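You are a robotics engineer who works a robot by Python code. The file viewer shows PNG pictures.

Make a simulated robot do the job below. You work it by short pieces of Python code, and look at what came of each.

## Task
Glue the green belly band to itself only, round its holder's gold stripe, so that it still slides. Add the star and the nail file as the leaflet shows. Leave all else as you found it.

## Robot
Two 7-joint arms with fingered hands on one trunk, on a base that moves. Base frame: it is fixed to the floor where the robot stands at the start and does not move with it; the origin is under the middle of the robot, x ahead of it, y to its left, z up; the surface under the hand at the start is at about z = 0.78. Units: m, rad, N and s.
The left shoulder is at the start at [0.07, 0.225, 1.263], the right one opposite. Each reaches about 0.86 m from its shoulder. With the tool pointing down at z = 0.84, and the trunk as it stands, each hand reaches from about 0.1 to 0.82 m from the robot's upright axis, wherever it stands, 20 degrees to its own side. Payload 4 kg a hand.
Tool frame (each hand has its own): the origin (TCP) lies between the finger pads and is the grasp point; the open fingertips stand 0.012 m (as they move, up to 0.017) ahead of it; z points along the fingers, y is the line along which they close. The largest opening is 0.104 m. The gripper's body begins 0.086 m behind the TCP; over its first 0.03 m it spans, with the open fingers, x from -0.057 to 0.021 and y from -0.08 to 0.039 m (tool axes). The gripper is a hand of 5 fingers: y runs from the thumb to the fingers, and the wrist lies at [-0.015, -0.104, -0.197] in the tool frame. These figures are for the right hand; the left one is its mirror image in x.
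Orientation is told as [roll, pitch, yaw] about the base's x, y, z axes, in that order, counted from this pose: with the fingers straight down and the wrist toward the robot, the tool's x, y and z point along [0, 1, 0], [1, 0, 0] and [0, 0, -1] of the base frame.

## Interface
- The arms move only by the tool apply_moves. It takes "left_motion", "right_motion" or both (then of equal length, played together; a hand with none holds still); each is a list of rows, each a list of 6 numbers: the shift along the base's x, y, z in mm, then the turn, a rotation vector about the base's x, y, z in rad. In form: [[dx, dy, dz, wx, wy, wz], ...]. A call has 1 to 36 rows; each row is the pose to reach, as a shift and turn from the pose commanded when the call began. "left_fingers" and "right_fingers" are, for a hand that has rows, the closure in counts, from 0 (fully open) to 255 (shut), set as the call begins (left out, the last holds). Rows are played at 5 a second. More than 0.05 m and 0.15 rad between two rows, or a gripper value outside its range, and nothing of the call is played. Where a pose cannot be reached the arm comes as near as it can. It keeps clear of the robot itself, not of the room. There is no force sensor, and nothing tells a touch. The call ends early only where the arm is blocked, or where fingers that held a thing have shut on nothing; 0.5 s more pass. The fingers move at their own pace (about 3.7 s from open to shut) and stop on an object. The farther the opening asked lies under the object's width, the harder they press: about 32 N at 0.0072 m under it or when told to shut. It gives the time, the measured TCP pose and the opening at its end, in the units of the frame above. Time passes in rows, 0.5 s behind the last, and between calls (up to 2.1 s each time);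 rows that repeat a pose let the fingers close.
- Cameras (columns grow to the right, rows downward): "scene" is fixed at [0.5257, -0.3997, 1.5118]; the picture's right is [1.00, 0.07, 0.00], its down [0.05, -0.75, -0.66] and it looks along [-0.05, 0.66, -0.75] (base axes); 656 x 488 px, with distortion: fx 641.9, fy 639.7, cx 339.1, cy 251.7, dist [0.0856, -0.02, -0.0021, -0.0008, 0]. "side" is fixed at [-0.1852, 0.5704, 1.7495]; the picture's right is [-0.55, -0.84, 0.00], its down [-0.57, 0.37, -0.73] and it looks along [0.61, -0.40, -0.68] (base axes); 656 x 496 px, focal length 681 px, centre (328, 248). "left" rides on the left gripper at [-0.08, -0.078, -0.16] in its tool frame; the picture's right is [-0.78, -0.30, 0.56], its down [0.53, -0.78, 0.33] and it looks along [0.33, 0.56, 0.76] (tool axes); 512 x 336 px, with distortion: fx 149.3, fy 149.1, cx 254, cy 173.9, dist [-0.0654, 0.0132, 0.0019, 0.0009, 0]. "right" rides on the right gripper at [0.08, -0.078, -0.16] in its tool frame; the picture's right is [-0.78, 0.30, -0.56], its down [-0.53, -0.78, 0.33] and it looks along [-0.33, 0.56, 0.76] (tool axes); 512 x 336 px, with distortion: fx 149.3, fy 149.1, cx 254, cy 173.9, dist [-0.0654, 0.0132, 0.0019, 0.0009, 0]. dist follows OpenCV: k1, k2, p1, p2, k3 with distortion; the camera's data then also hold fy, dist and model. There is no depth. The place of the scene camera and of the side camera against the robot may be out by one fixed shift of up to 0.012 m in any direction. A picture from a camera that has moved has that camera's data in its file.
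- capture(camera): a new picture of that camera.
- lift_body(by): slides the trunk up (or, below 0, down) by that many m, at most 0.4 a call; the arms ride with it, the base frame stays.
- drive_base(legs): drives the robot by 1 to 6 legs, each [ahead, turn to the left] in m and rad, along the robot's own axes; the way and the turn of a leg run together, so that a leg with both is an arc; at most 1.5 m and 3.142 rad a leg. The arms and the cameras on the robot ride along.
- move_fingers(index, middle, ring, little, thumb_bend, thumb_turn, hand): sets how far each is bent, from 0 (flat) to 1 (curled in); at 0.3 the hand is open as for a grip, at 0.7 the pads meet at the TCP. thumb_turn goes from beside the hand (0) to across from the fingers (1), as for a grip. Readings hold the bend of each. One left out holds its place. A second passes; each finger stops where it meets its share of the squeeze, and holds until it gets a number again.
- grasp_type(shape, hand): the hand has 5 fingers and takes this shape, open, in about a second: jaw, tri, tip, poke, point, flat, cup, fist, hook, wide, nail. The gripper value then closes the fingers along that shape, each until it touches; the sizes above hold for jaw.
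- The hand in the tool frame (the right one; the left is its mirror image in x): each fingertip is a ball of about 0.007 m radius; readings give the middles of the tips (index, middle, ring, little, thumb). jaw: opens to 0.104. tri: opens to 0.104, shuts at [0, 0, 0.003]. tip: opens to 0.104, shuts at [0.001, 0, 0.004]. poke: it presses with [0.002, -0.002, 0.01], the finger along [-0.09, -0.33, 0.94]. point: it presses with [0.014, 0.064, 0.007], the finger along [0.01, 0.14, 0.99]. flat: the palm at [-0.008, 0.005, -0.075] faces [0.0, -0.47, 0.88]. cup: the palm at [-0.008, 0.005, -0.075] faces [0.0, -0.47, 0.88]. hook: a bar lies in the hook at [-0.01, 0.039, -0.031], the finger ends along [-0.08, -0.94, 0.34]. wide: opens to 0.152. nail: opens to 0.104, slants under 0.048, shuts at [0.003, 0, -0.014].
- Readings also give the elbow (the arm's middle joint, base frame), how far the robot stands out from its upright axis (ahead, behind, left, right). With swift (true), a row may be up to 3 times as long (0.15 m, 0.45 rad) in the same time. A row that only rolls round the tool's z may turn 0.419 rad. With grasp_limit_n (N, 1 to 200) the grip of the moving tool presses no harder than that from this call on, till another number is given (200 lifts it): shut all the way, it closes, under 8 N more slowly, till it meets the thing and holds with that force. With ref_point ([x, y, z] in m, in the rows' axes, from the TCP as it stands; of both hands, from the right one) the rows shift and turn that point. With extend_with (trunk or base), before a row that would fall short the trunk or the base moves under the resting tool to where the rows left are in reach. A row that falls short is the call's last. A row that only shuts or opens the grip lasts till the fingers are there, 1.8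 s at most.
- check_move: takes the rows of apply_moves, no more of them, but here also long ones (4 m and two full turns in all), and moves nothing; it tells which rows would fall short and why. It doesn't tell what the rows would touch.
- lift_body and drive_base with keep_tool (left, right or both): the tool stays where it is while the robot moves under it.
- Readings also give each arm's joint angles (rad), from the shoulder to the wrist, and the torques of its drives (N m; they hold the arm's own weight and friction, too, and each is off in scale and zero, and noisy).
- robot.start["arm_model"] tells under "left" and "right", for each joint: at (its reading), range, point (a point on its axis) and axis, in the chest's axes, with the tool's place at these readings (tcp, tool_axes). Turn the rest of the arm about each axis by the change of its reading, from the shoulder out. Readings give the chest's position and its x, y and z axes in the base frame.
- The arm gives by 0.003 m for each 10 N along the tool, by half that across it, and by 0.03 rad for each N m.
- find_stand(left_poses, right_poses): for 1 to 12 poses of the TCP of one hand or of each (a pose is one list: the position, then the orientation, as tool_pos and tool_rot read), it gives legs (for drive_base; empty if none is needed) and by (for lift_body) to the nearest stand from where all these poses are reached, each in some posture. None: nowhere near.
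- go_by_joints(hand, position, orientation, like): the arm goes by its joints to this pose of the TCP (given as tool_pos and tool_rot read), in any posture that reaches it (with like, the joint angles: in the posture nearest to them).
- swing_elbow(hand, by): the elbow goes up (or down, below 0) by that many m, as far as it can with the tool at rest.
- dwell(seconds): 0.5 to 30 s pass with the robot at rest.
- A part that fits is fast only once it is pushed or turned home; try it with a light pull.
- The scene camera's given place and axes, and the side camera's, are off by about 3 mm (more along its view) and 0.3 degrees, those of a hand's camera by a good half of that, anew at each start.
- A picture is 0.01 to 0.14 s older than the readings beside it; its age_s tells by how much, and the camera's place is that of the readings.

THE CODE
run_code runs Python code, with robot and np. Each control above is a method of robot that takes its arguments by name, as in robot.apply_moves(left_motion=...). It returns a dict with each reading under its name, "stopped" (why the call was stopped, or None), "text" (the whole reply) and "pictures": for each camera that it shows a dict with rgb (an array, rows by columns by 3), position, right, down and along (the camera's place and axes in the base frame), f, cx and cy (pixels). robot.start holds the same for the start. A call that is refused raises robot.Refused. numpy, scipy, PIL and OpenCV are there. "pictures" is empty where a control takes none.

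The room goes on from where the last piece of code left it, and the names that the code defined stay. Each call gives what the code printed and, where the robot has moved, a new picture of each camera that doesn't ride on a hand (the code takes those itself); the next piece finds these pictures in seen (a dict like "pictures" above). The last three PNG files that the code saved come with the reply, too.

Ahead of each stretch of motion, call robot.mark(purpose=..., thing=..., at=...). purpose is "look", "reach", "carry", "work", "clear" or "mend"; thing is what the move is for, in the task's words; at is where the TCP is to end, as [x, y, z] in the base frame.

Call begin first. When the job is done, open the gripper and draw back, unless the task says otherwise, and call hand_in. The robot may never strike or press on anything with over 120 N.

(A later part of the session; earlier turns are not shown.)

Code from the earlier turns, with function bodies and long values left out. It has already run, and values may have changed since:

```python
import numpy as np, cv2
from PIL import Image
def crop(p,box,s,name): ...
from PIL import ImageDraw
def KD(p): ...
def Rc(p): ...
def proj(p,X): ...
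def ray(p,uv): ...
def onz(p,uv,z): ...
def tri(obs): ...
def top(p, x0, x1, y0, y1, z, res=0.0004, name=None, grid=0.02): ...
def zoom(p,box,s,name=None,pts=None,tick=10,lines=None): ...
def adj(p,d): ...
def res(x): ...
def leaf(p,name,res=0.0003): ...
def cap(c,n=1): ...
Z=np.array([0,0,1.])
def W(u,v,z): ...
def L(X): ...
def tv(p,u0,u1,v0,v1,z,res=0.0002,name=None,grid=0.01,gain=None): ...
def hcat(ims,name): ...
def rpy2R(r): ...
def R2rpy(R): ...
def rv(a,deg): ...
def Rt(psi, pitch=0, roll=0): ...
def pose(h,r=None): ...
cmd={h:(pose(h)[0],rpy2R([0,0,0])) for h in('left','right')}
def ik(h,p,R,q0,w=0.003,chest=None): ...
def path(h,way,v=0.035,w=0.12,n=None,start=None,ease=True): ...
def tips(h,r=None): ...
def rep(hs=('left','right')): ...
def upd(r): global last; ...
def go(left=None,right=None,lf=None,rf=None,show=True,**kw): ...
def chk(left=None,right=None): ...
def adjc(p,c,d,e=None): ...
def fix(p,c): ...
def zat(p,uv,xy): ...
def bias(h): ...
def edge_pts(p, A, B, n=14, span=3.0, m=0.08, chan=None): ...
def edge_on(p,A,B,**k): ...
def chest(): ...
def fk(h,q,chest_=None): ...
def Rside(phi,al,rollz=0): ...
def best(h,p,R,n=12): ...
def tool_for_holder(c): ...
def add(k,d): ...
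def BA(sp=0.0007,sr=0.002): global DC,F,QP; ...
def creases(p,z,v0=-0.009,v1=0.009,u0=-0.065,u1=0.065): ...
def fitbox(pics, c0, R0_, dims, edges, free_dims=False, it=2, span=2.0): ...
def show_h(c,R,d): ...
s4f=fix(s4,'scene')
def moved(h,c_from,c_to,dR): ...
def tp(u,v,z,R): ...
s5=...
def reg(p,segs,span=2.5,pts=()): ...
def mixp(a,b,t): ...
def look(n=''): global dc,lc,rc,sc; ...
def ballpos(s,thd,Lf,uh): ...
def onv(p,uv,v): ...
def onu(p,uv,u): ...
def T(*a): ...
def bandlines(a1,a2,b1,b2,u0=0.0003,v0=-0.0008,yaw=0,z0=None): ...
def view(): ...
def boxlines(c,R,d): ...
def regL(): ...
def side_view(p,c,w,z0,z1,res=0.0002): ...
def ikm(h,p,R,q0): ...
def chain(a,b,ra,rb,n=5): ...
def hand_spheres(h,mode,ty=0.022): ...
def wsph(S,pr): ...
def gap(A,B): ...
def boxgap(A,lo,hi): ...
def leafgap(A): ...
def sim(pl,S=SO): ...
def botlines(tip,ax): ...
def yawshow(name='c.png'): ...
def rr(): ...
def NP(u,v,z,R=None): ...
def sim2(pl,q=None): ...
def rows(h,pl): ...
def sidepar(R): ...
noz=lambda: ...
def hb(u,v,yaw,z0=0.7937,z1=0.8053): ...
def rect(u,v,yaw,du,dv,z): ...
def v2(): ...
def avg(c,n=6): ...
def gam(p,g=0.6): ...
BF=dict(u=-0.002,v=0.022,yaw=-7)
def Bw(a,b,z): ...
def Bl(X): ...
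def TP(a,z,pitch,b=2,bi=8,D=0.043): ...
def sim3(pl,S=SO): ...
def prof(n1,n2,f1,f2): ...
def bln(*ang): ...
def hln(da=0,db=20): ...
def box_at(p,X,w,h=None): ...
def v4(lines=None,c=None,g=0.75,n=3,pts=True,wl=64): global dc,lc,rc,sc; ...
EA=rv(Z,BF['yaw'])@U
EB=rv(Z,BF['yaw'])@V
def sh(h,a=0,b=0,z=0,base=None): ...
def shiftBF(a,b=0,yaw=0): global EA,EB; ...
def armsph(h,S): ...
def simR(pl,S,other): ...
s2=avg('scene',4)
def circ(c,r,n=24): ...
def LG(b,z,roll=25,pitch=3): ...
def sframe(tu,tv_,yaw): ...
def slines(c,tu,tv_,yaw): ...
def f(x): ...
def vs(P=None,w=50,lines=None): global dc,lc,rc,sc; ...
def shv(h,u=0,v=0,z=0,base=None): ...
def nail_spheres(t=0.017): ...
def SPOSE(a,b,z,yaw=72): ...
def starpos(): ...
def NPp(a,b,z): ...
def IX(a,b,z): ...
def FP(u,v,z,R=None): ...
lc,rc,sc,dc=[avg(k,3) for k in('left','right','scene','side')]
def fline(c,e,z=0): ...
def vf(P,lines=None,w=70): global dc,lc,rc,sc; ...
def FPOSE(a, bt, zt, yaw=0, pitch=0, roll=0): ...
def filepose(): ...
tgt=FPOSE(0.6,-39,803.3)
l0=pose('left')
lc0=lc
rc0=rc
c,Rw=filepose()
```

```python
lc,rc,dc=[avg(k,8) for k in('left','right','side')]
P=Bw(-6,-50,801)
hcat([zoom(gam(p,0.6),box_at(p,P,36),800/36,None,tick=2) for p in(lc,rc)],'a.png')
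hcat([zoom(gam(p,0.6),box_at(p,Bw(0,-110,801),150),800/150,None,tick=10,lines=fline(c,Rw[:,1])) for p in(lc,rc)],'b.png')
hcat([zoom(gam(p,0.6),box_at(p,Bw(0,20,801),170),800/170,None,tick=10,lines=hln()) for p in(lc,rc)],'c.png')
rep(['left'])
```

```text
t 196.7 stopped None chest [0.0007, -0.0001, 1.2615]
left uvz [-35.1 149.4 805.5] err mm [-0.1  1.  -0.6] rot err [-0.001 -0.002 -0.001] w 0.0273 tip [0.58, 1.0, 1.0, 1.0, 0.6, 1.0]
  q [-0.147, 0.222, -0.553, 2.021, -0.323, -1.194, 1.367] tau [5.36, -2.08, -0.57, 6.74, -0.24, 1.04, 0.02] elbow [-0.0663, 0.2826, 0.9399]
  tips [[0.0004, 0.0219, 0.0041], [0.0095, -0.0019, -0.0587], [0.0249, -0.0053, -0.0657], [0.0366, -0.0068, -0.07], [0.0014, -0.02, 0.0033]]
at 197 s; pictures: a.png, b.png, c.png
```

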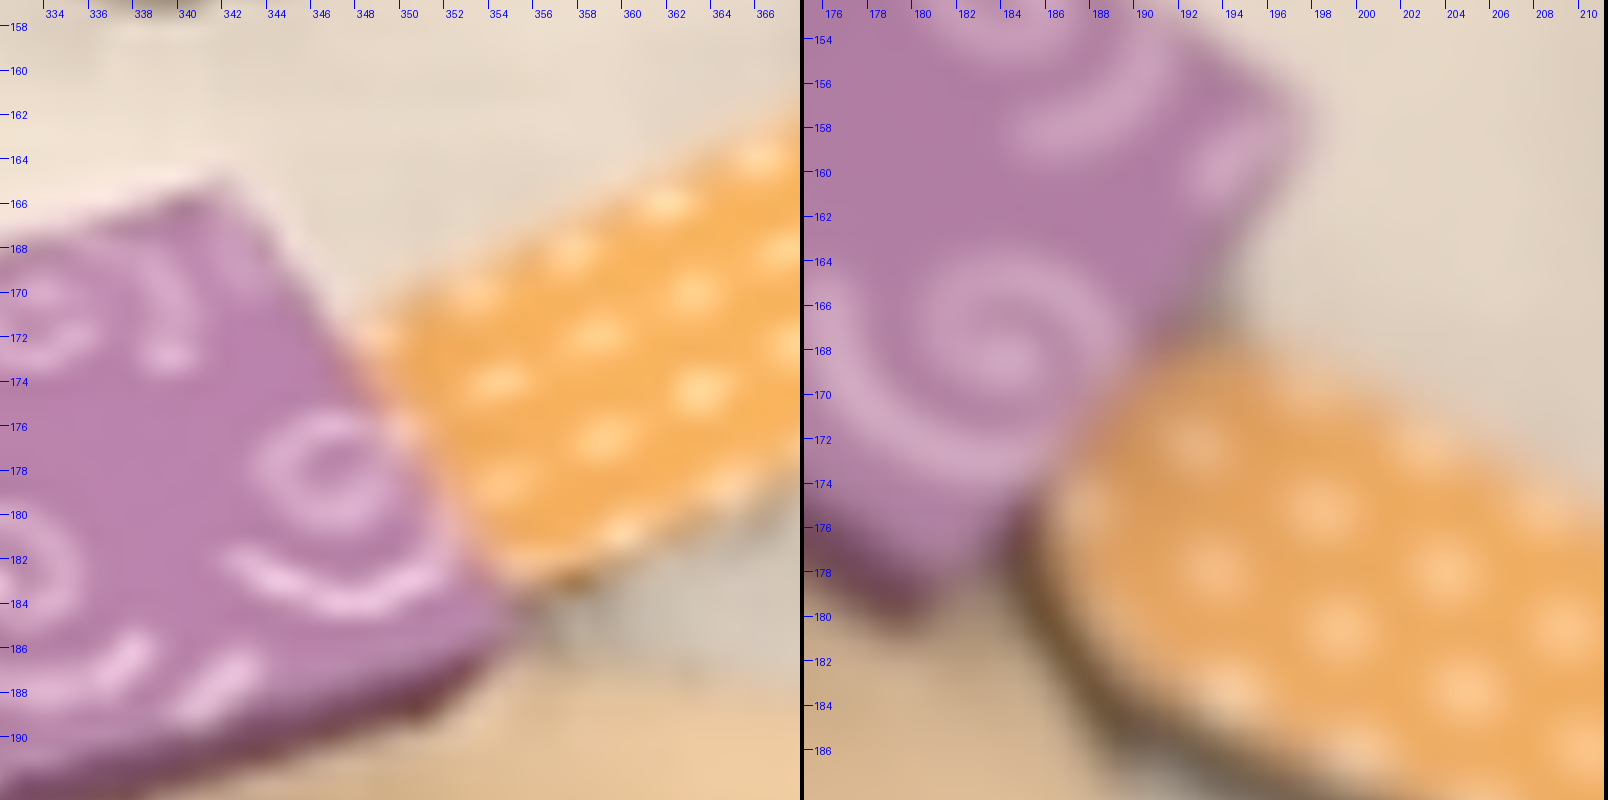

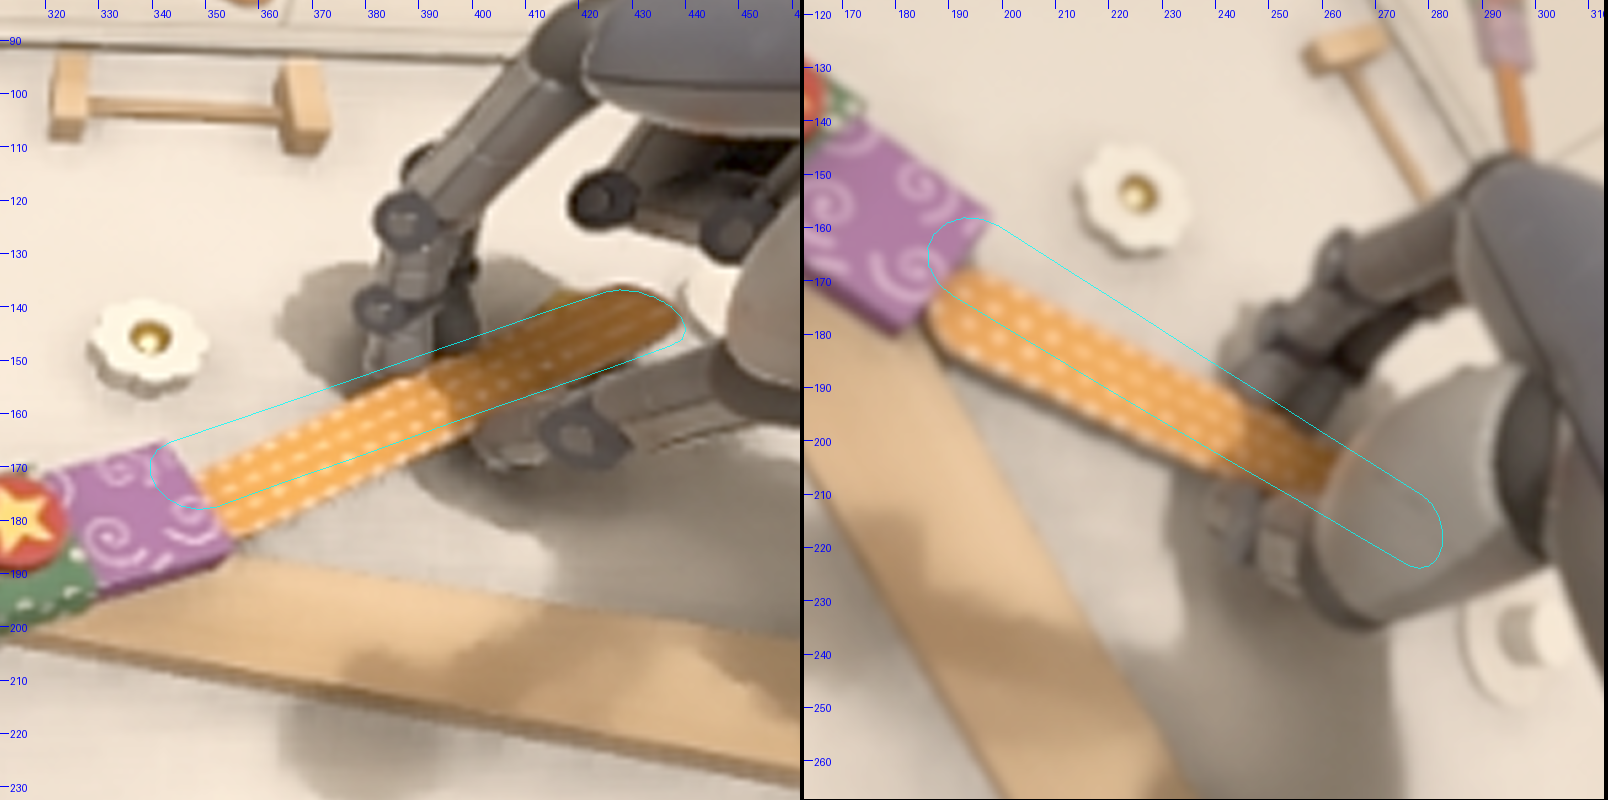

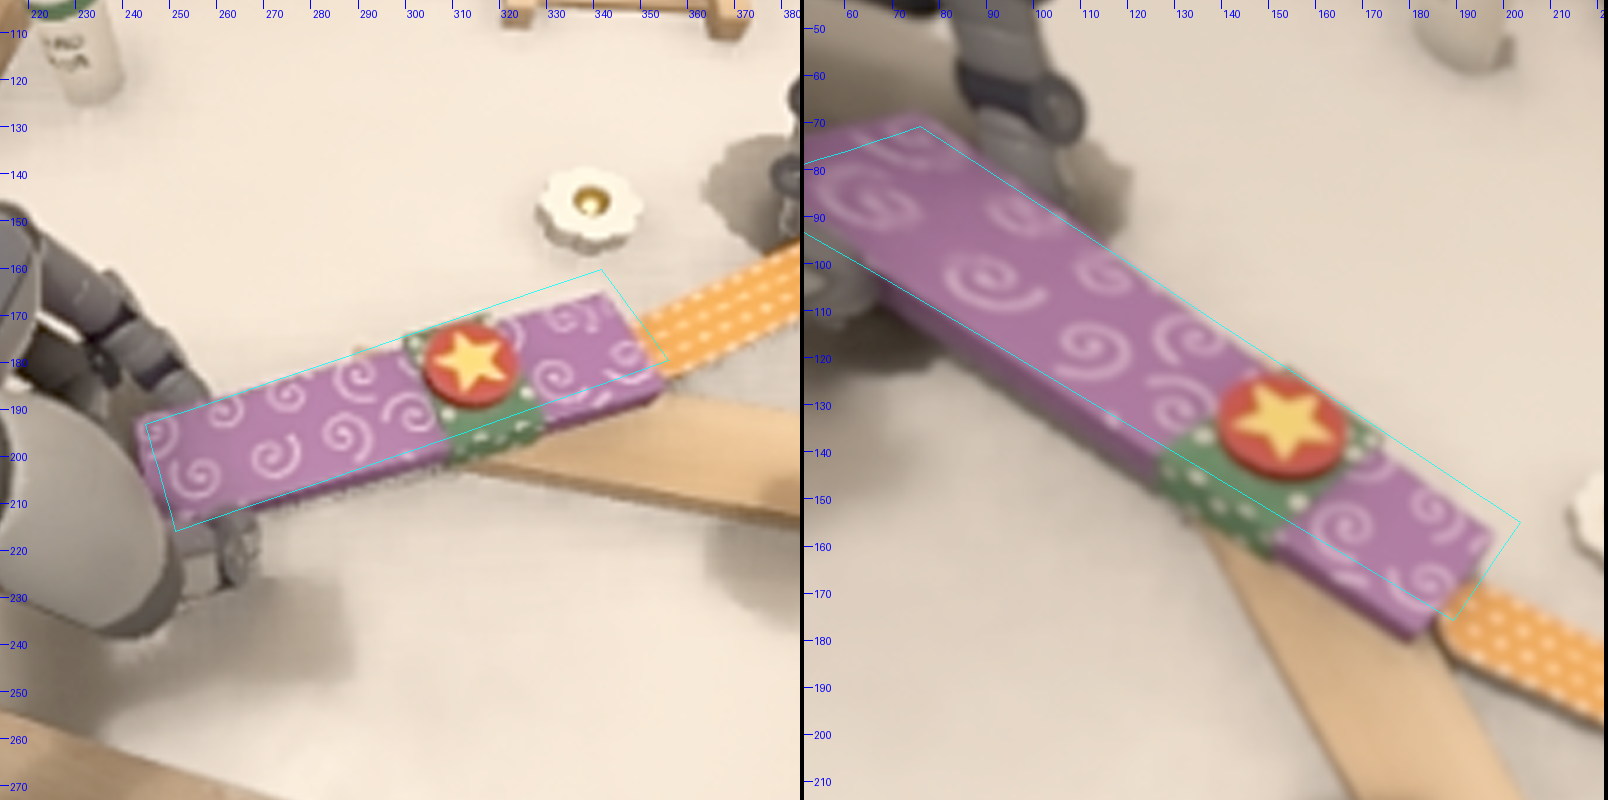

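```python
print(Bl(np.array(lc['position'])),Bl(np.array(rc['position'])),Bl(np.array(dc['position'])),Bl(np.array(sc['position'])))
pics=[k for k,v in globals().items() if isinstance(v,dict) and 'rgb' in v]
for k in pics:
    v=globals()[k]; print(k,v['rgb'].shape,np.round(L(np.array(v['position']))*1000))
import os; print(os.listdir('.'))
```

```text
[-69.6616  70.8232 987.5054] [-86.0604 -49.1517 962.3778] [ -76.6977  721.6811 1751.5996] [-404.3286 -441.1253 1503.0517]
l1 (336, 512, 3) [  21.  401. 1003.]
l2 (336, 512, 3) [ 25. 201. 849.]
pp (336, 512, 3) [ 21. 404. 955.]
l3 (336, 512, 3) [-76. -18. 989.]
r3 (336, 512, 3) [-127.  -62. 1068.]
l4 (336, 512, 3) [-76. -15. 988.]
r4 (336, 512, 3) [-128.  -61. 1066.]
s4 (488, 656, 3) [-113. -497. 1512.]
s4f (488, 656, 3) [-114. -504. 1503.]
l5 (336, 512, 3) [-78. -14. 973.]
r5 (336, 512, 3) [-216.  -96. 1021.]
s5 (488, 656, 3) [-114. -504. 1503.]
l5r (336, 512, 3) [-77. -14. 972.]
s5r (488, 656, 3) [-115. -503. 1503.]
d5 (496, 656, 3) [-432.  662. 1752.]
lc (336, 512, 3) [-91. 107. 988.]
rc (336, 512, 3) [-43.  -4. 962.]
sc (488, 656, 3) [-114. -504. 1503.]
dc (496, 656, 3) [-432.  662. 1752.]
lcr (336, 512, 3) [-76. -10. 999.]
rcr (336, 512, 3) [  46. -125. 1004.]
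LREG (336, 512, 3) [-76. -39. 978.]
s2 (488, 656, 3) [-114. -504. 1503.]
d2 (496, 656, 3) [-432.  662. 1752.]
r2 (336, 512, 3) [  32. -151.  969.]
rcS (336, 512, 3) [  44. -204. 1010.]
lcA (336, 512, 3) [-72. 144. 988.]
lcB (336, 512, 3) [-72. 144. 988.]
rcF (336, 512, 3) [122.  95. 957.]
lc0 (336, 512, 3) [-91. 107. 988.]
rc0 (336, 512, 3) [-32. -19. 963.]
['now.json', '.link', '.new', 'a.png', '.mark', 'c.png', '.shown', 'printed.txt', 'pics', 'b.png']
at 197 s; pictures: none, as the robot has not moved
```

```python
print(sorted(os.listdir('pics'))[:20], len(os.listdir('pics')))
ims=[]
for k in ('rcr','r2','rcS'):
    p=globals()[k]
    ims.append(zoom(gam(p,0.6),box_at(p,W(0,0.0,0.8),120),530/120,None,tick=10))
hcat(ims,'a.png')
s0=robot.start['pictures']['scene']; print(list(robot.start['pictures']))
ims=[]
for p in (s4f,s5,s2):
    ims.append(zoom(gam(p,0.6),box_at(p,W(0,0.0,0.8),120),530/120,None,tick=10))
hcat(ims,'b.png')
```

```text
['000_left.json', '000_left.png', '000_right.json', '000_right.png', '000_scene.json', '000_scene.png', '000_side.json', '000_side.png', '001_scene.json', '001_scene.png', '001_side.json', '001_side.png', '002_scene.json', '002_scene.png', '004_scene.json', '004_scene.png', '004_side.json', '004_side.png', '008_left.json', '008_left.png'] 1452
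['scene', 'right', 'left', 'side']
at 197 s; pictures: a.png, b.png
```

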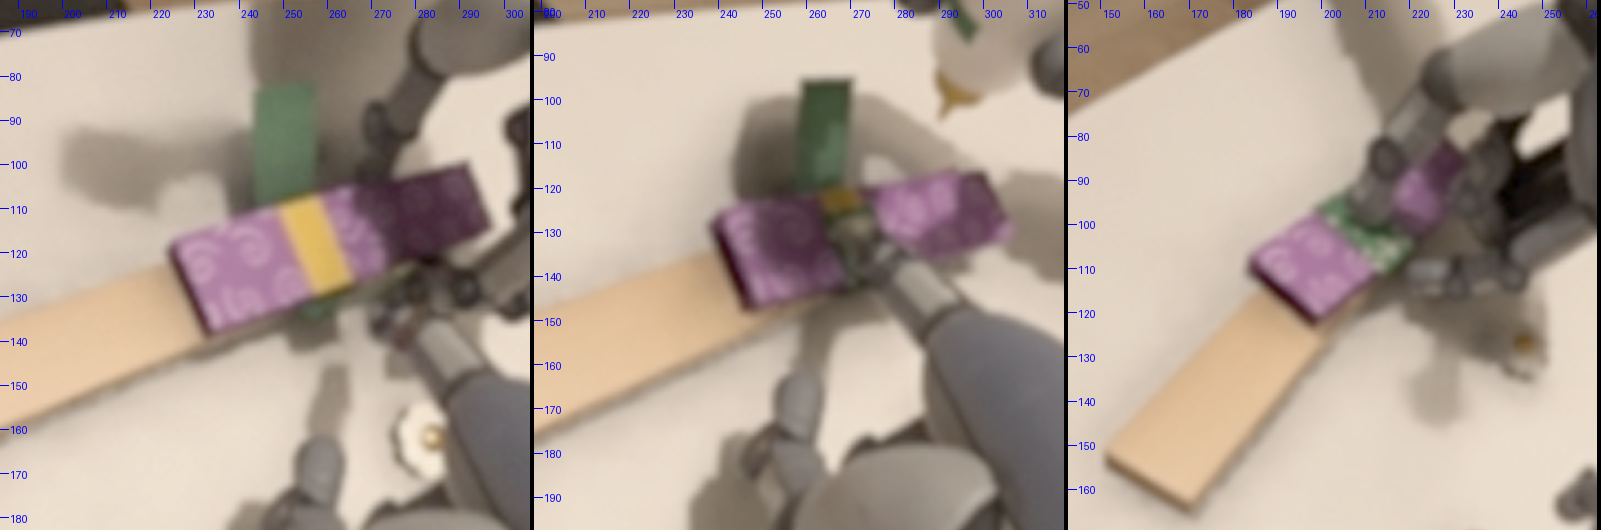

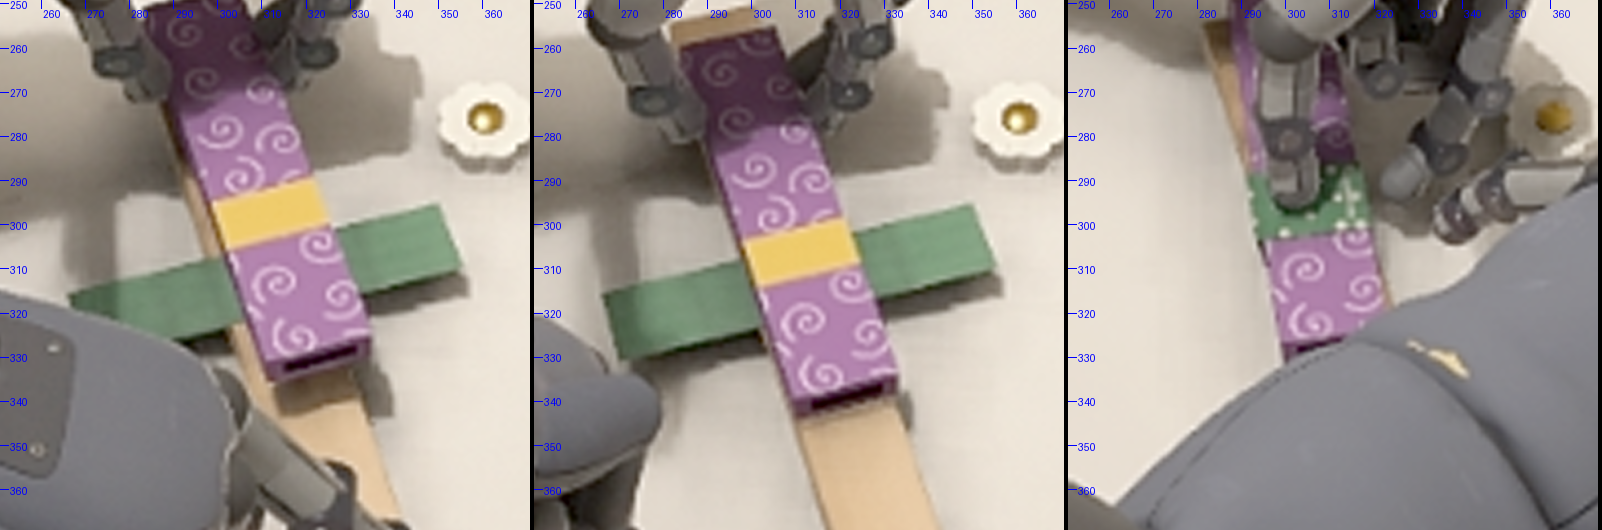

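```python
hcat([zoom(gam(s4f,0.5),(304,316,340,342),22,None,tick=2),zoom(gam(s5,0.5),(304,324,340,350),22,None,tick=2)],'a.png')
from scipy.optimize import minimize, least_squares
from scipy import ndimage as ndi
def samp(p,X,ch=None):
    uv=proj(p,X); im=p['rgb'].astype(float)
    im=im.mean(2) if ch is None else im[...,ch]
    return ndi.map_coordinates(im,[uv[...,1],uv[...,0]],order=3,mode='nearest')
def Bg(a,b,z):
    a,b,z=np.broadcast_arrays(a,b,z); o=Bw(0,0,0)
    return o+(a[...,None]*EA+b[...,None]*EB+z[...,None]*Z)/1000
def stereo(p,q,a0,b0,ha,hb,yaw=0,z0=802,ch=2):
    A,B=np.meshgrid(np.arange(-ha,ha+.01,0.5),np.arange(-hb,hb+.01,0.5),indexing='ij'); y=np.radians(yaw)
    A,B=a0+A*np.cos(y)-B*np.sin(y),b0+A*np.sin(y)+B*np.cos(y)
    X0=Bw(a0,b0,z0); dp=np.array(p['position'])-X0; dq=np.array(q['position'])-X0
    e=dp/dp[2]-dq/dq[2]; n=np.cross(Z,e); n/=np.linalg.norm(n)
    def f(x):
        X=Bg(A,B,x[0]); s=samp(p,X,ch); t=samp(q,X+n*x[1]/1000,ch)
        s=s-ndi.gaussian_filter(s,6); t=t-ndi.gaussian_filter(t,6)
        return -np.corrcoef(s.ravel(),t.ravel())[0,1]
    best=min((minimize(f,[z,0],method='Nelder-Mead',options=dict(initial_simplex=[[z,0],[z+1,0],[z,0.5]],xatol=0.02,fatol=1e-4)) for z in (z0-3,z0,z0+3)),key=lambda r:r.fun)
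    return np.round(best.x,2),round(-best.fun,3)
print('before: holder',[stereo(lc0,rc0,0,b,13,8,0,805,1) for b in(-39,-25,25,45)])
print('before: file',[stereo(lc0,rc0,-0.6,b,7,8,0,801) for b in(-72,-85,-100)])
print('now: holder',[stereo(lc,rc,a,b,12,8,-3,805,1) for a,b in((-5,-37),(-4.5,-25),(-2,27),(-1,45))])
print('now: file',[stereo(lc,rc,a,b,7,8,7,801) for a,b in((-8,-62),(-6.5,-75),(-5,-88))])
```

```text
before: holder [(array([809.48,  -1.23]), np.float64(0.821)), (array([809.61,  -1.31]), np.float64(0.884)), (array([809.56,  -1.25]), np.float64(0.905)), (array([809.44,  -1.2 ]), np.float64(0.835))]
before: file [(array([802.4 ,  -1.34]), np.float64(0.914)), (array([802.6 ,  -1.33]), np.float64(0.917)), (array([803.09,  -1.22]), np.float64(0.933))]
now: holder [(array([805.72,  -0.09]), np.float64(0.883)), (array([805.75,  -0.01]), np.float64(0.921)), (array([805.54,  -0.06]), np.float64(0.928)), (array([805.5 ,   0.05]), np.float64(0.904))]
now: file [(array([807.34,   2.31]), np.float64(0.945)), (array([807.53,   2.25]), np.float64(0.937)), (array([797.47,   0.05]), np.float64(0.953))]
at 197 s; pictures: a.png
```

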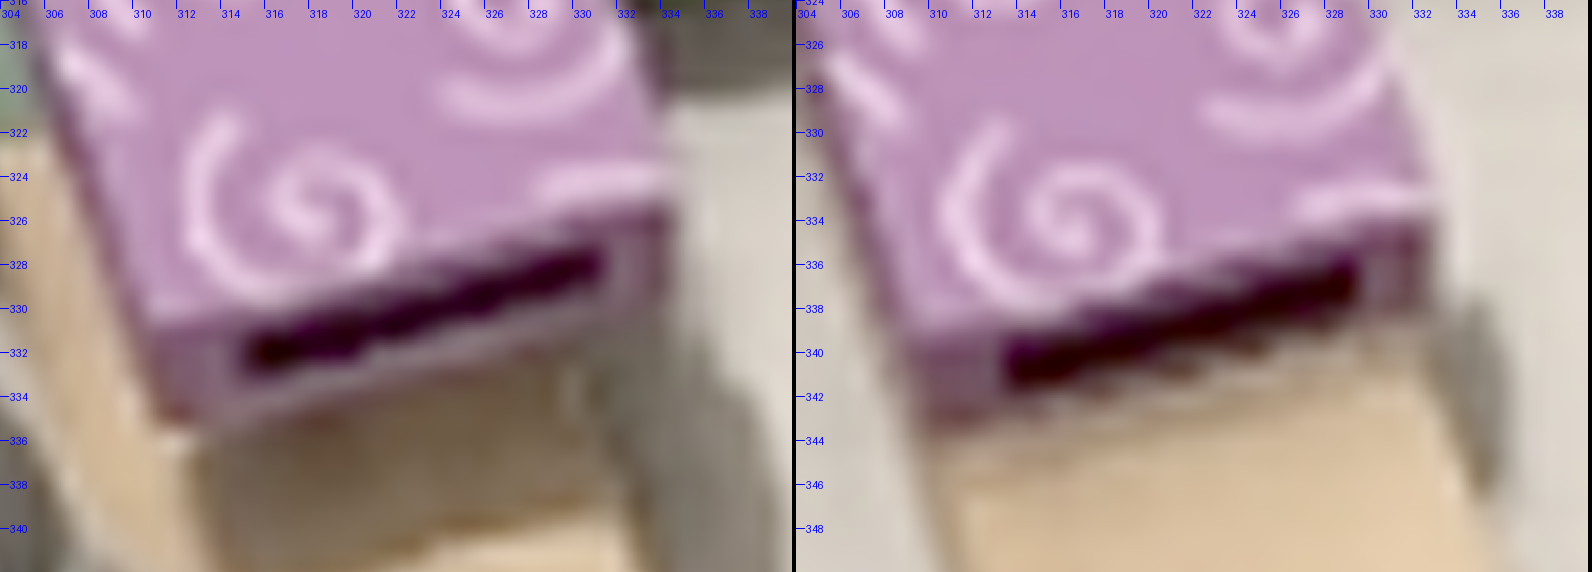

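```python
def stereo1(p,q,a0,b0,ha,hb,yaw=0,z0=802,ch=2,n0=0):
    A,B=np.meshgrid(np.arange(-ha,ha+.01,0.5),np.arange(-hb,hb+.01,0.5),indexing='ij'); y=np.radians(yaw)
    A,B=a0+A*np.cos(y)-B*np.sin(y),b0+A*np.sin(y)+B*np.cos(y)
    X0=Bw(a0,b0,z0); dp=np.array(p['position'])-X0; dq=np.array(q['position'])-X0
    e=dp/dp[2]-dq/dq[2]; n=np.cross(Z,e); n/=np.linalg.norm(n)
    def f(x):
        X=Bg(A,B,x[0]); s=samp(p,X,ch); t=samp(q,X+n*x[1]/1000,ch)
        s=s-ndi.gaussian_filter(s,6); t=t-ndi.gaussian_filter(t,6)
        return -np.corrcoef(s.ravel(),t.ravel())[0,1]
    r=minimize(f,[z0,n0],method='Nelder-Mead',options=dict(initial_simplex=[[z0,n0],[z0+1,n0],[z0,n0+0.3]],xatol=0.02,fatol=1e-4))
    return (round(float(r.x[0]),2),round(float(r.x[1]),2),round(float(-r.fun),3))
print('now: file',[stereo1(lc,rc,a,b,6,7,7,797) for a,b in((-7,-65),(-6,-75),(-5,-88),(-4,-100))])
lc1,rc1=lc,rc
tgt=sh('right',0,-14,3.0)
robot.mark(purpose='mend',thing='nail file',at=[float(x) for x in tgt[0]])
r=go(right=path('right',[sh('right',0,-8,0.3),tgt],v=0.005))
c,Rw=filepose(); print(Bl(c+Rw[:,1]*0.075), Bl(c-Rw[:,1]*0.075)); rep(['left'])
lc,rc,dc=[avg(k,6) for k in('left','right','side')]
hcat([zoom(gam(p,0.6),box_at(p,Bw(0,-70,801),110),800/110,None,tick=10,lines=hln()+fline(c,Rw[:,1])) for p in(lc,rc)],'b.png')
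```

```text
now: file [(797.4, 0.16, 0.891), (797.26, 0.06, 0.898), (797.47, 0.03, 0.953), (797.6, 0.03, 0.917)]
t 198.2 stopped None chest [0.0004, -0.0006, 1.2621]
right uvz [ 76.3 -38.7 807. ] err mm [-1.2 -0.2 -1.8] rot err [-0.001 -0.003 -0.002] w 0.0164 tri [0.64, 0.65, 1.0, 1.0, 0.63, 1.0]
  q [0.665, 0.63, -1.141, 1.651, 0.559, -0.838, 0.49] tau [10.26, 2.33, 7.31, 3.68, -0.07, 0.6, -0.03] elbow [0.3763, -0.287, 1.0502]
  tips [[0.0083, 0.0138, 0.0038], [-0.0086, 0.0138, 0.0048], [-0.0249, -0.0041, -0.0659], [-0.0368, -0.0043, -0.0711], [0.0022, -0.0162, 0.0026]]
[ -0.4075 -52.5827 804.2382] [  -0.726  -202.5817  804.6867]
t 198.2 stopped None chest [0.0004, -0.0006, 1.2621]
left uvz [-33.8 148.7 806. ] err mm [ 1.2  0.3 -0.1] rot err [-0.001 -0.003 -0.001] w 0.0274 tip [0.58, 1.0, 1.0, 1.0, 0.6, 1.0]
  q [-0.147, 0.218, -0.553, 2.018, -0.325, -1.19, 1.368] tau [3.94, 0.23, 0.46, 6.56, -0.45, 0.61, -0.1] elbow [-0.0672, 0.2823, 0.9382]
  tips [[0.0004, 0.0219, 0.0041], [0.0095, -0.0019, -0.0587], [0.0249, -0.0053, -0.0657], [0.0366, -0.0068, -0.07], [-0.0008, -0.0208, 0.003]]
at 198 s; pictures: scene, side, b.png
```

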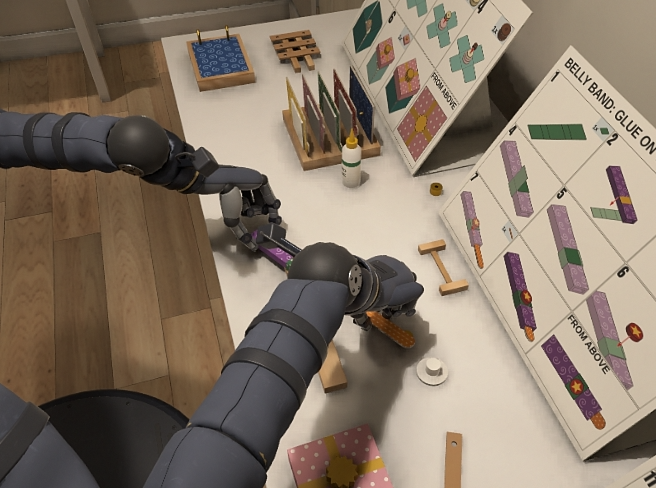

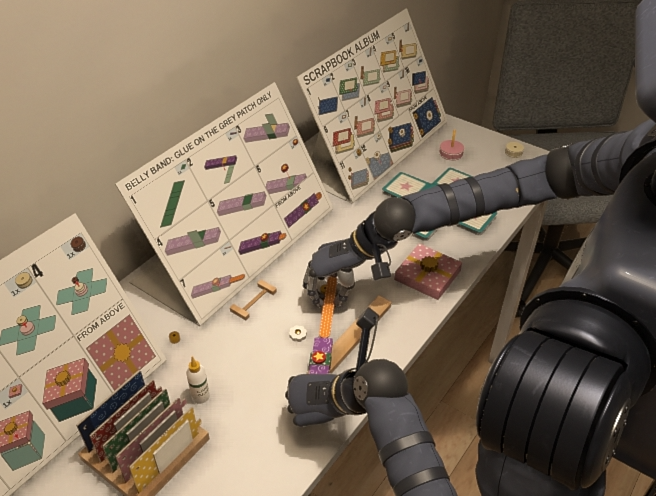

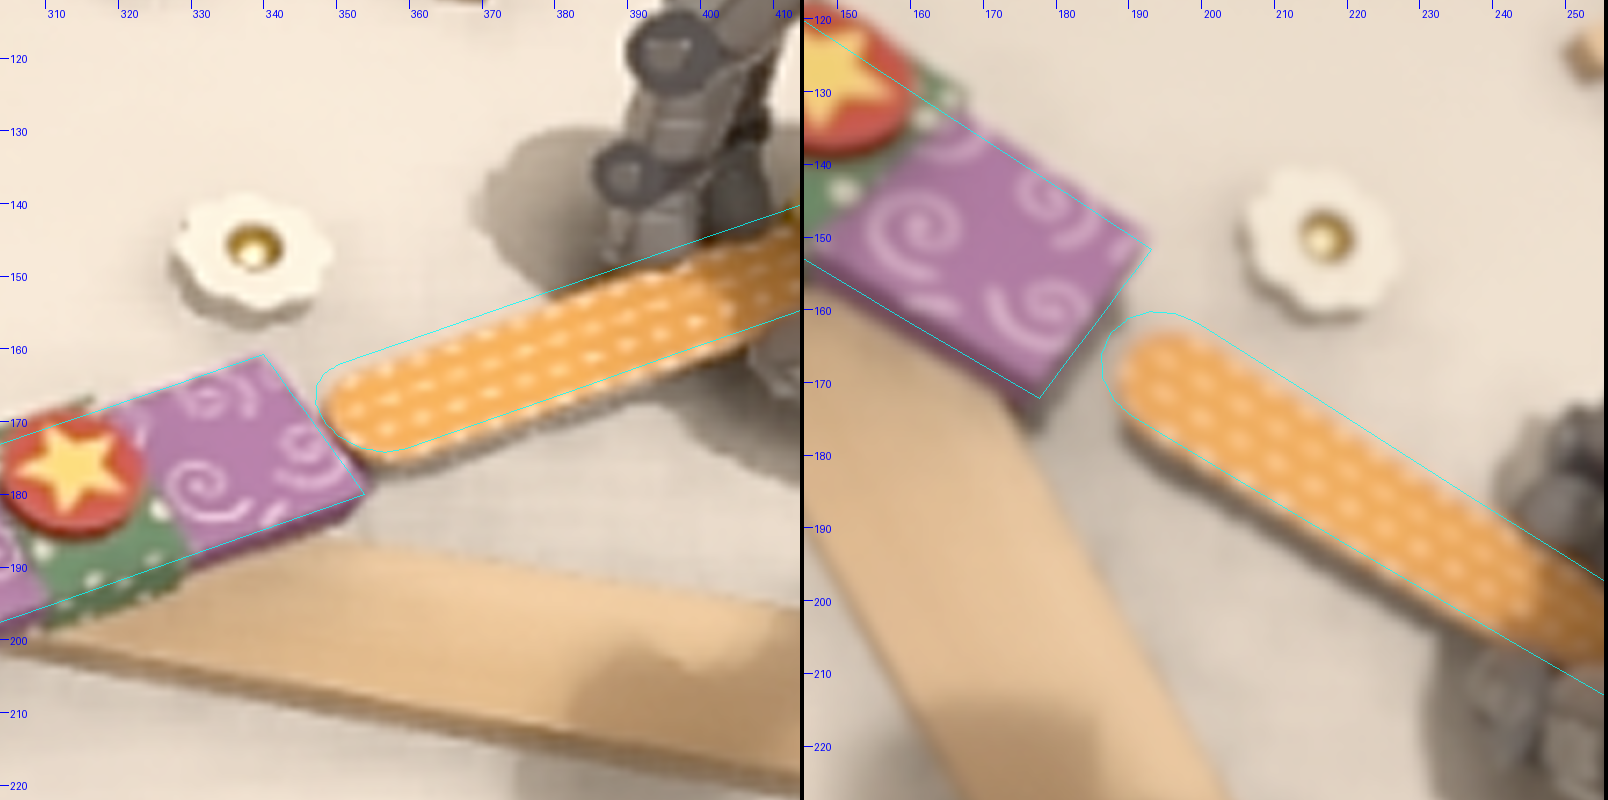

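```python
def rect(p,z,a0=-25,a1=25,b0=-110,b1=-10,res=0.1):
    A,B=np.meshgrid(np.arange(a1,a0,-res),np.arange(b1,b0,-res),indexing='ij')
    zz=z(B) if callable(z) else z
    uv=proj(p,Bg(A,B,zz)).astype(np.float32)
    return cv2.remap(p['rgb'],uv[...,0],uv[...,1],cv2.INTER_CUBIC)
def edges(p,z,b0,b1,ac,hw,kind):
    a=np.arange(ac-hw-5,ac+hw+5,0.05); A,B=np.meshgrid(a,np.arange(b0,b1,0.5),indexing='ij')
    X=Bg(A,B,z); R_,G_,B_=[samp(p,X,k).mean(1) for k in range(3)]
    Y=0.299*R_+0.587*G_+0.114*B_; g=np.gradient(ndi.gaussian_filter1d(Y,4))
    m1=abs(a-(ac-hw))<2.6; m2=abs(a-(ac+hw))<2.6
    e1=a[m1][np.argmax(g[m1])]; e2=a[m2][np.argmax(g[m2])]
    return round(float(e1),2),round(float(e2),2),round(float(e1+e2)/2,2)
def meas(fb=(-70,-82,-94),dz=5):
    H=[stereo(lc,rc,0,b,13,8,0,806,1)[0] for b in(-39,-25,25,45)]; print('holder',np.array(H).tolist())
    Hs=[stereo1(lc,rc,a,-32,6,14,0,H[0][0],1,H[0][1]) for a in(-7.5,7.5)]; print('holder sides',Hs)
    F=[stereo1(lc,rc,-0.5,b,7,7,0,H[0][0]-dz,2,H[0][1]) for b in fb]; print('file',F)
    Fs=[stereo1(lc,rc,a,np.mean(fb),3,16,0,F[1][0],2,H[0][1]) for a in(-5.5,4.5)]; print('file sides',Fs)
    for p,n in((lc,'L'),(rc,'R')):
        print(n,'holder',[edges(p,H[i][0],b-6,b+6,0,16,'h') for i,b in enumerate((-41,-25,25,45))],'file',[edges(p,F[i][0],b-5,b+5,-0.5,10,'f') for i,b in enumerate(fb)])
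    return H,F
H,F=meas()
zf=lambda B: np.where(B>-52,H[0][0],F[0][0])
ims=[]
for p in (lc,rc):
    im=Image.fromarray(rect(gam(p,0.7),zf,res=0.125)); d=ImageDraw.Draw(im,'RGBA')
    for a in(-16,-10,0,10,16): d.line([(0,(25-a)*8),(800,(25-a)*8)],fill=(0,255,255,120))
    for b in range(-100,-10,10): d.line([((-10-b)*8,0),((-10-b)*8,400)],fill=(0,0,255,50)); d.text(((-10-b)*8+2,2),str(b),fill=(0,0,255,255))
    ims.append(im)
hcat(ims,'a.png')
```

```text
holder [[808.91, -1.57], [808.76, -1.58], [807.84, -1.68], [807.45, -1.68]]
holder sides [(809.13, -1.62, 0.876), (808.57, -1.35, 0.827)]
file [(801.66, -1.51, 0.94), (802.17, -1.44, 0.935), (802.74, -1.38, 0.939)]
file sides [(802.49, -1.6, 0.911), (802.2, -1.37, 0.955)]
L holder [(-16.75, 14.55, -1.1), (-16.85, 14.55, -1.15), (-16.05, 15.15, -0.45), (-15.65, 15.75, 0.05)] file [(-11.4, 8.75, -1.32), (-11.65, 8.2, -1.72), (-11.75, 8.3, -1.72)]
R holder [(-15.4, 15.9, 0.25), (-15.35, 16.0, 0.33), (-14.5, 16.65, 1.08), (-14.2, 17.2, 1.5)] file [(-10.5, 6.9, -1.8), (-10.75, 6.9, -1.92), (-11.0, 6.9, -2.05)]
at 198 s; pictures: a.png
```

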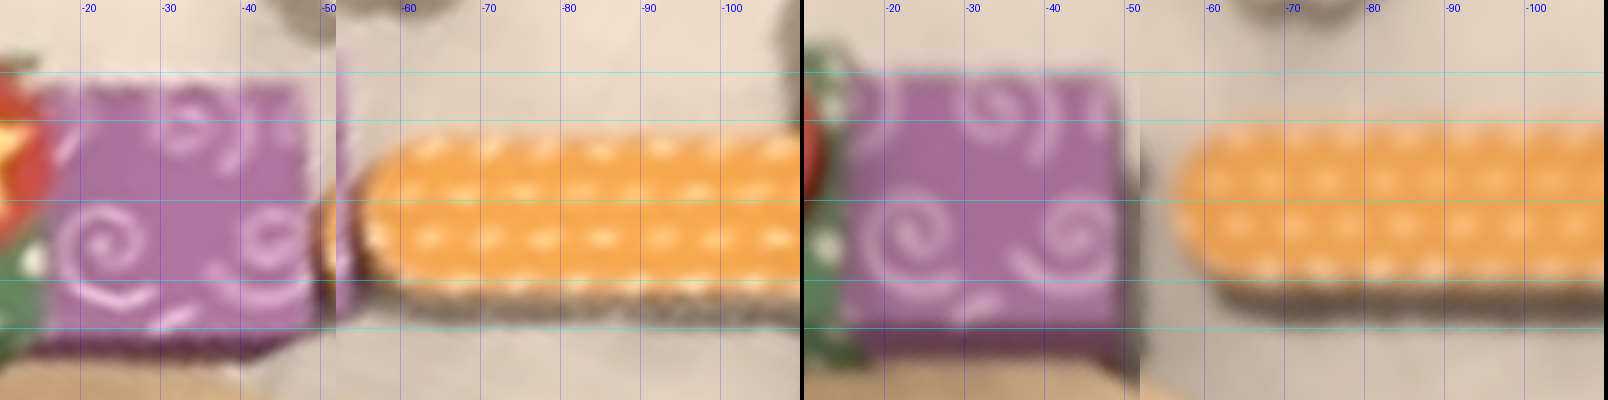

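```python
hcat([zoom(gam(p,0.55),(180,150,280,240),8,None,tick=10) for p in(rc0,rc)],'a.png')
hcat([zoom(gam(p,0.55),(340,115,450,190),7.3,None,tick=10) for p in(lc0,lc)],'b.png')
sc=avg('scene',6)
P=list(tips('right')[[0,1,4]])
print([Bl(p) for p in P])
hcat([zoom(gam(sc,0.55),(340,290,430,360),9,None,tick=10,pts=P,lines=fline(c,Rw[:,1])),zoom(gam(dc,0.55),(290,275,370,345),9,None,tick=10,pts=P,lines=fline(c,Rw[:,1]))],'c.png')
```

```text
[array([  12.1349, -132.1586,  803.5825]), array([  12.2694, -149.062 ,  802.6505]), array([ -17.8493, -138.4428,  803.9065])]
at 198 s; pictures: a.png, b.png, c.png
```

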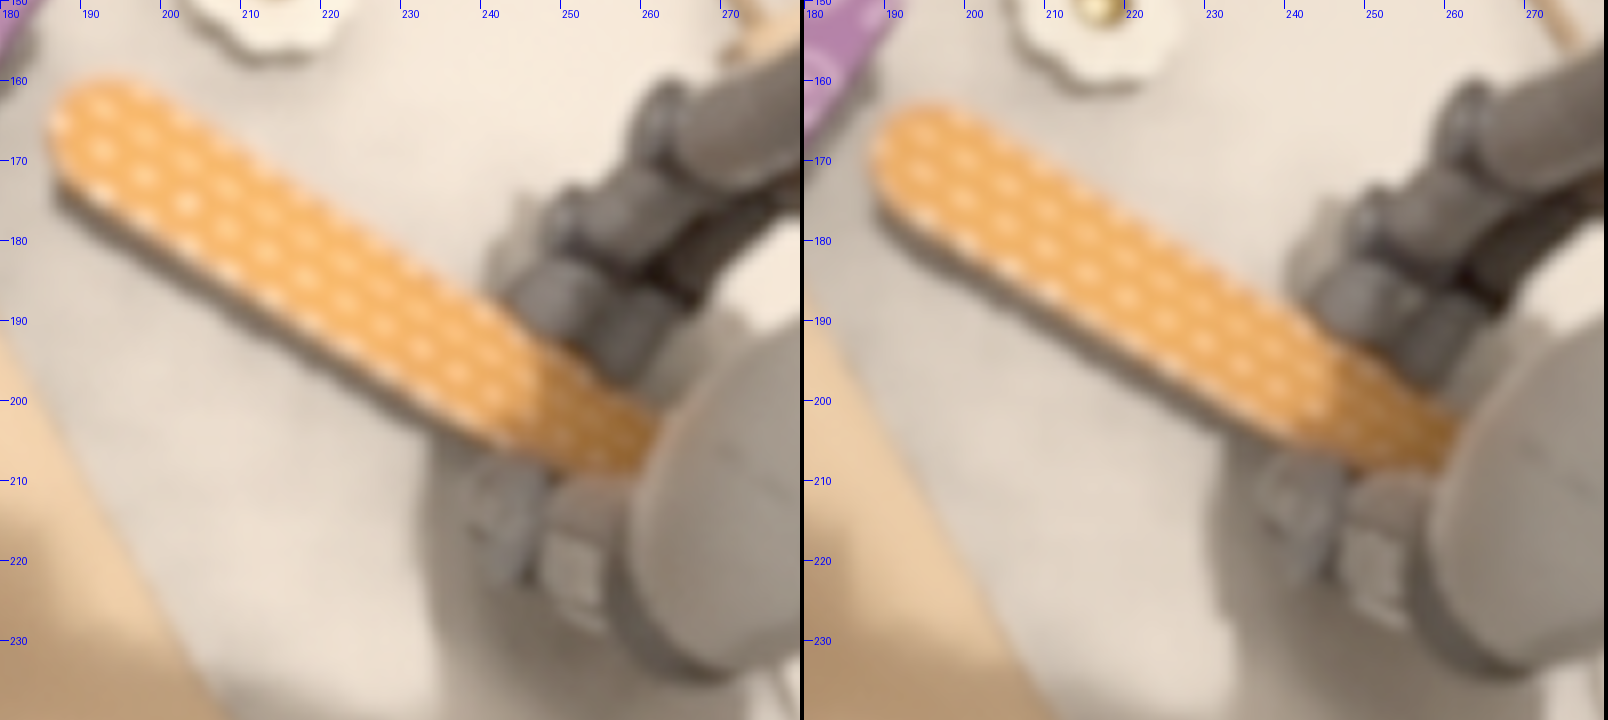

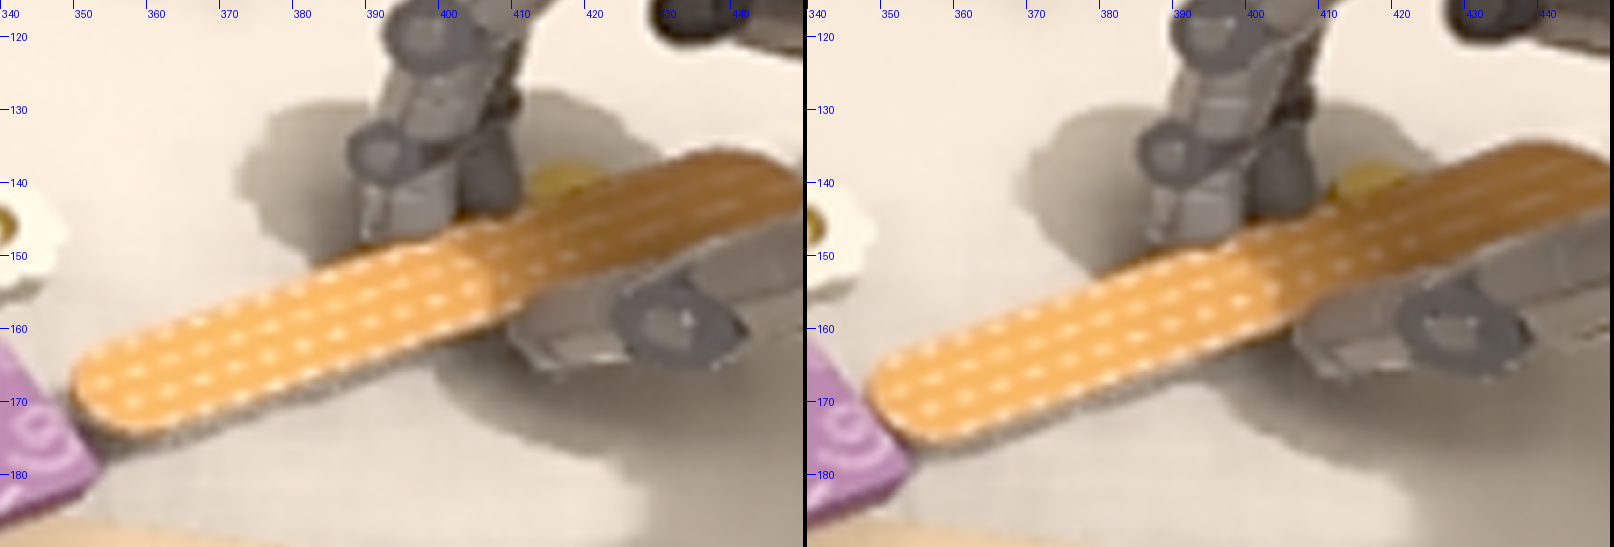

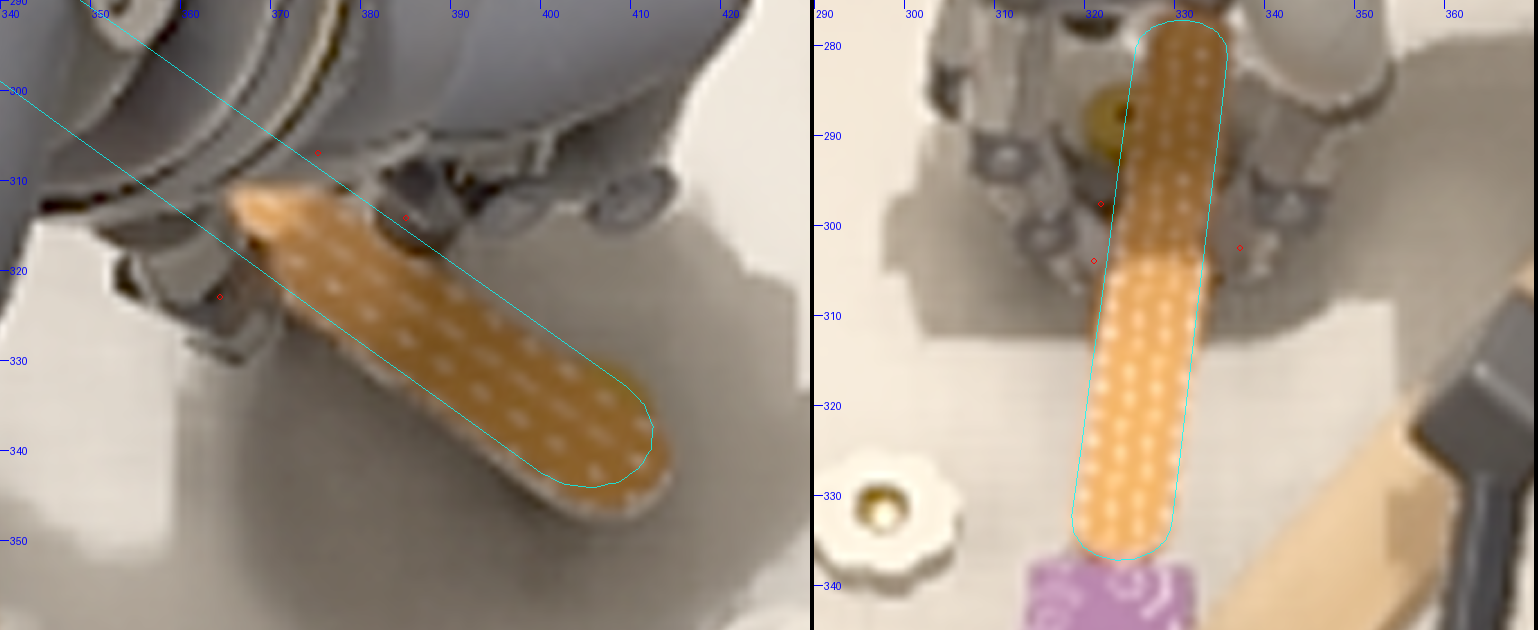

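```python
for ch in (0,1,2,None):
    print(ch,'holder',[stereo1(lc,rc,0,b,12,7,0,808.8,ch,-1.5)[0] for b in(60,45,27,-25,-39)],'file',[stereo1(lc,rc,-1.3,b,5.5,7,0,802+(-70-b)*0.04,ch,-1.5)[::2] for b in(-68,-80,-92,-104,-116,-124)])
for ch in (1,None):
    print('before',ch,'holder',[stereo1(lc0,rc0,0,b,12,7,0,809.5,ch,-1.3)[0] for b in(60,45,27,-25,-39)],'file',[stereo1(lc0,rc0,-1.3,b,5.5,7,0,802+(-70-b)*0.02,ch,-1.3)[::2] for b in(-72,-84,-96,-108,-120,-128)])
    print('contact',ch,'holder',[stereo1(lc1,rc1,-4+b*0.05,b,11,7,0,805.6,ch,0)[0] for b in(60,45,29,-23,-37)],'file',[stereo1(lc1,rc1,-7+(-65-b)*0.1,b,5.5,7,7,797.5,ch,0)[::2] for b in(-66,-78,-90,-102,-112)])
# flower centre as a fixed reference
fb=Bl(W(0.086,0.044,0.789)); print(fb)
for p,q,n in((lc0,rc0,-1.3),(lc1,rc1,0),(lc,rc,-1.5)): print(stereo1(p,q,fb[0],fb[1],12,12,0,792,2,n))
```

```text
0 holder [807.62, 807.45, 807.86, 808.77, 808.95] file [(801.59, 0.903), (802.65, 0.886), (802.64, 0.896), (803.1, 0.862), (803.64, 0.878), (804.01, 0.85)]
1 holder [807.63, 807.44, 807.88, 808.79, 808.95] file [(801.69, 0.942), (802.33, 0.931), (802.73, 0.923), (803.07, 0.911), (803.68, 0.915), (804.03, 0.89)]
2 holder [807.62, 807.42, 807.85, 808.75, 808.95] file [(801.67, 0.937), (802.3, 0.922), (802.67, 0.91), (803.05, 0.909), (803.66, 0.898), (804.02, 0.902)]
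None holder [807.63, 807.44, 807.86, 808.77, 808.95] file [(801.67, 0.944), (802.35, 0.932), (802.69, 0.927), (803.08, 0.916), (803.67, 0.914), (804.02, 0.892)]
before 1 holder [809.89, 809.45, 809.6, 809.64, 809.65] file [(802.41, 0.912), (802.49, 0.894), (803.07, 0.938), (803.29, 0.925), (803.52, 0.878), (803.27, 0.882)]
contact 1 holder [805.52, 805.53, 805.55, 805.75, 805.78] file [(797.38, 0.897), (797.38, 0.912), (797.57, 0.956), (797.58, 0.899), (797.49, 0.909)]
before None holder [809.91, 809.46, 809.61, 809.65, 809.65] file [(802.41, 0.91), (802.48, 0.883), (803.08, 0.934), (803.29, 0.926), (803.54, 0.872), (803.24, 0.882)]
contact None holder [805.52, 805.53, 805.55, 805.73, 805.78] file [(797.38, 0.896), (797.36, 0.913), (797.52, 0.957), (797.55, 0.904), (797.49, 0.919)]
[ 49.2029 -74.6548 789.    ]
(792.39, -1.5, 0.864)
(787.25, -0.63, 0.876)
(790.49, -1.45, 0.876)
at 198 s; pictures: none, as the robot has not moved
```

```python
ims=[]
for p in (lc,rc):
    im=Image.fromarray(rect(gam(p,0.7),784,a0=-90,a1=70,b0=-190,b1=10,res=0.25)); d=ImageDraw.Draw(im,'RGBA')
    for a in range(-80,70,20): d.line([(0,(70-a)*4),(800,(70-a)*4)],fill=(0,0,255,50)); d.text((2,(70-a)*4),str(a),fill=(0,0,255,255))
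    for b in range(-180,10,20): d.line([((10-b)*4,0),((10-b)*4,640)],fill=(0,0,255,50)); d.text(((10-b)*4+2,2),str(b),fill=(0,0,255,255))
    ims.append(im)
hcat(ims,'a.png')
```

```text
at 198 s; pictures: a.png
```

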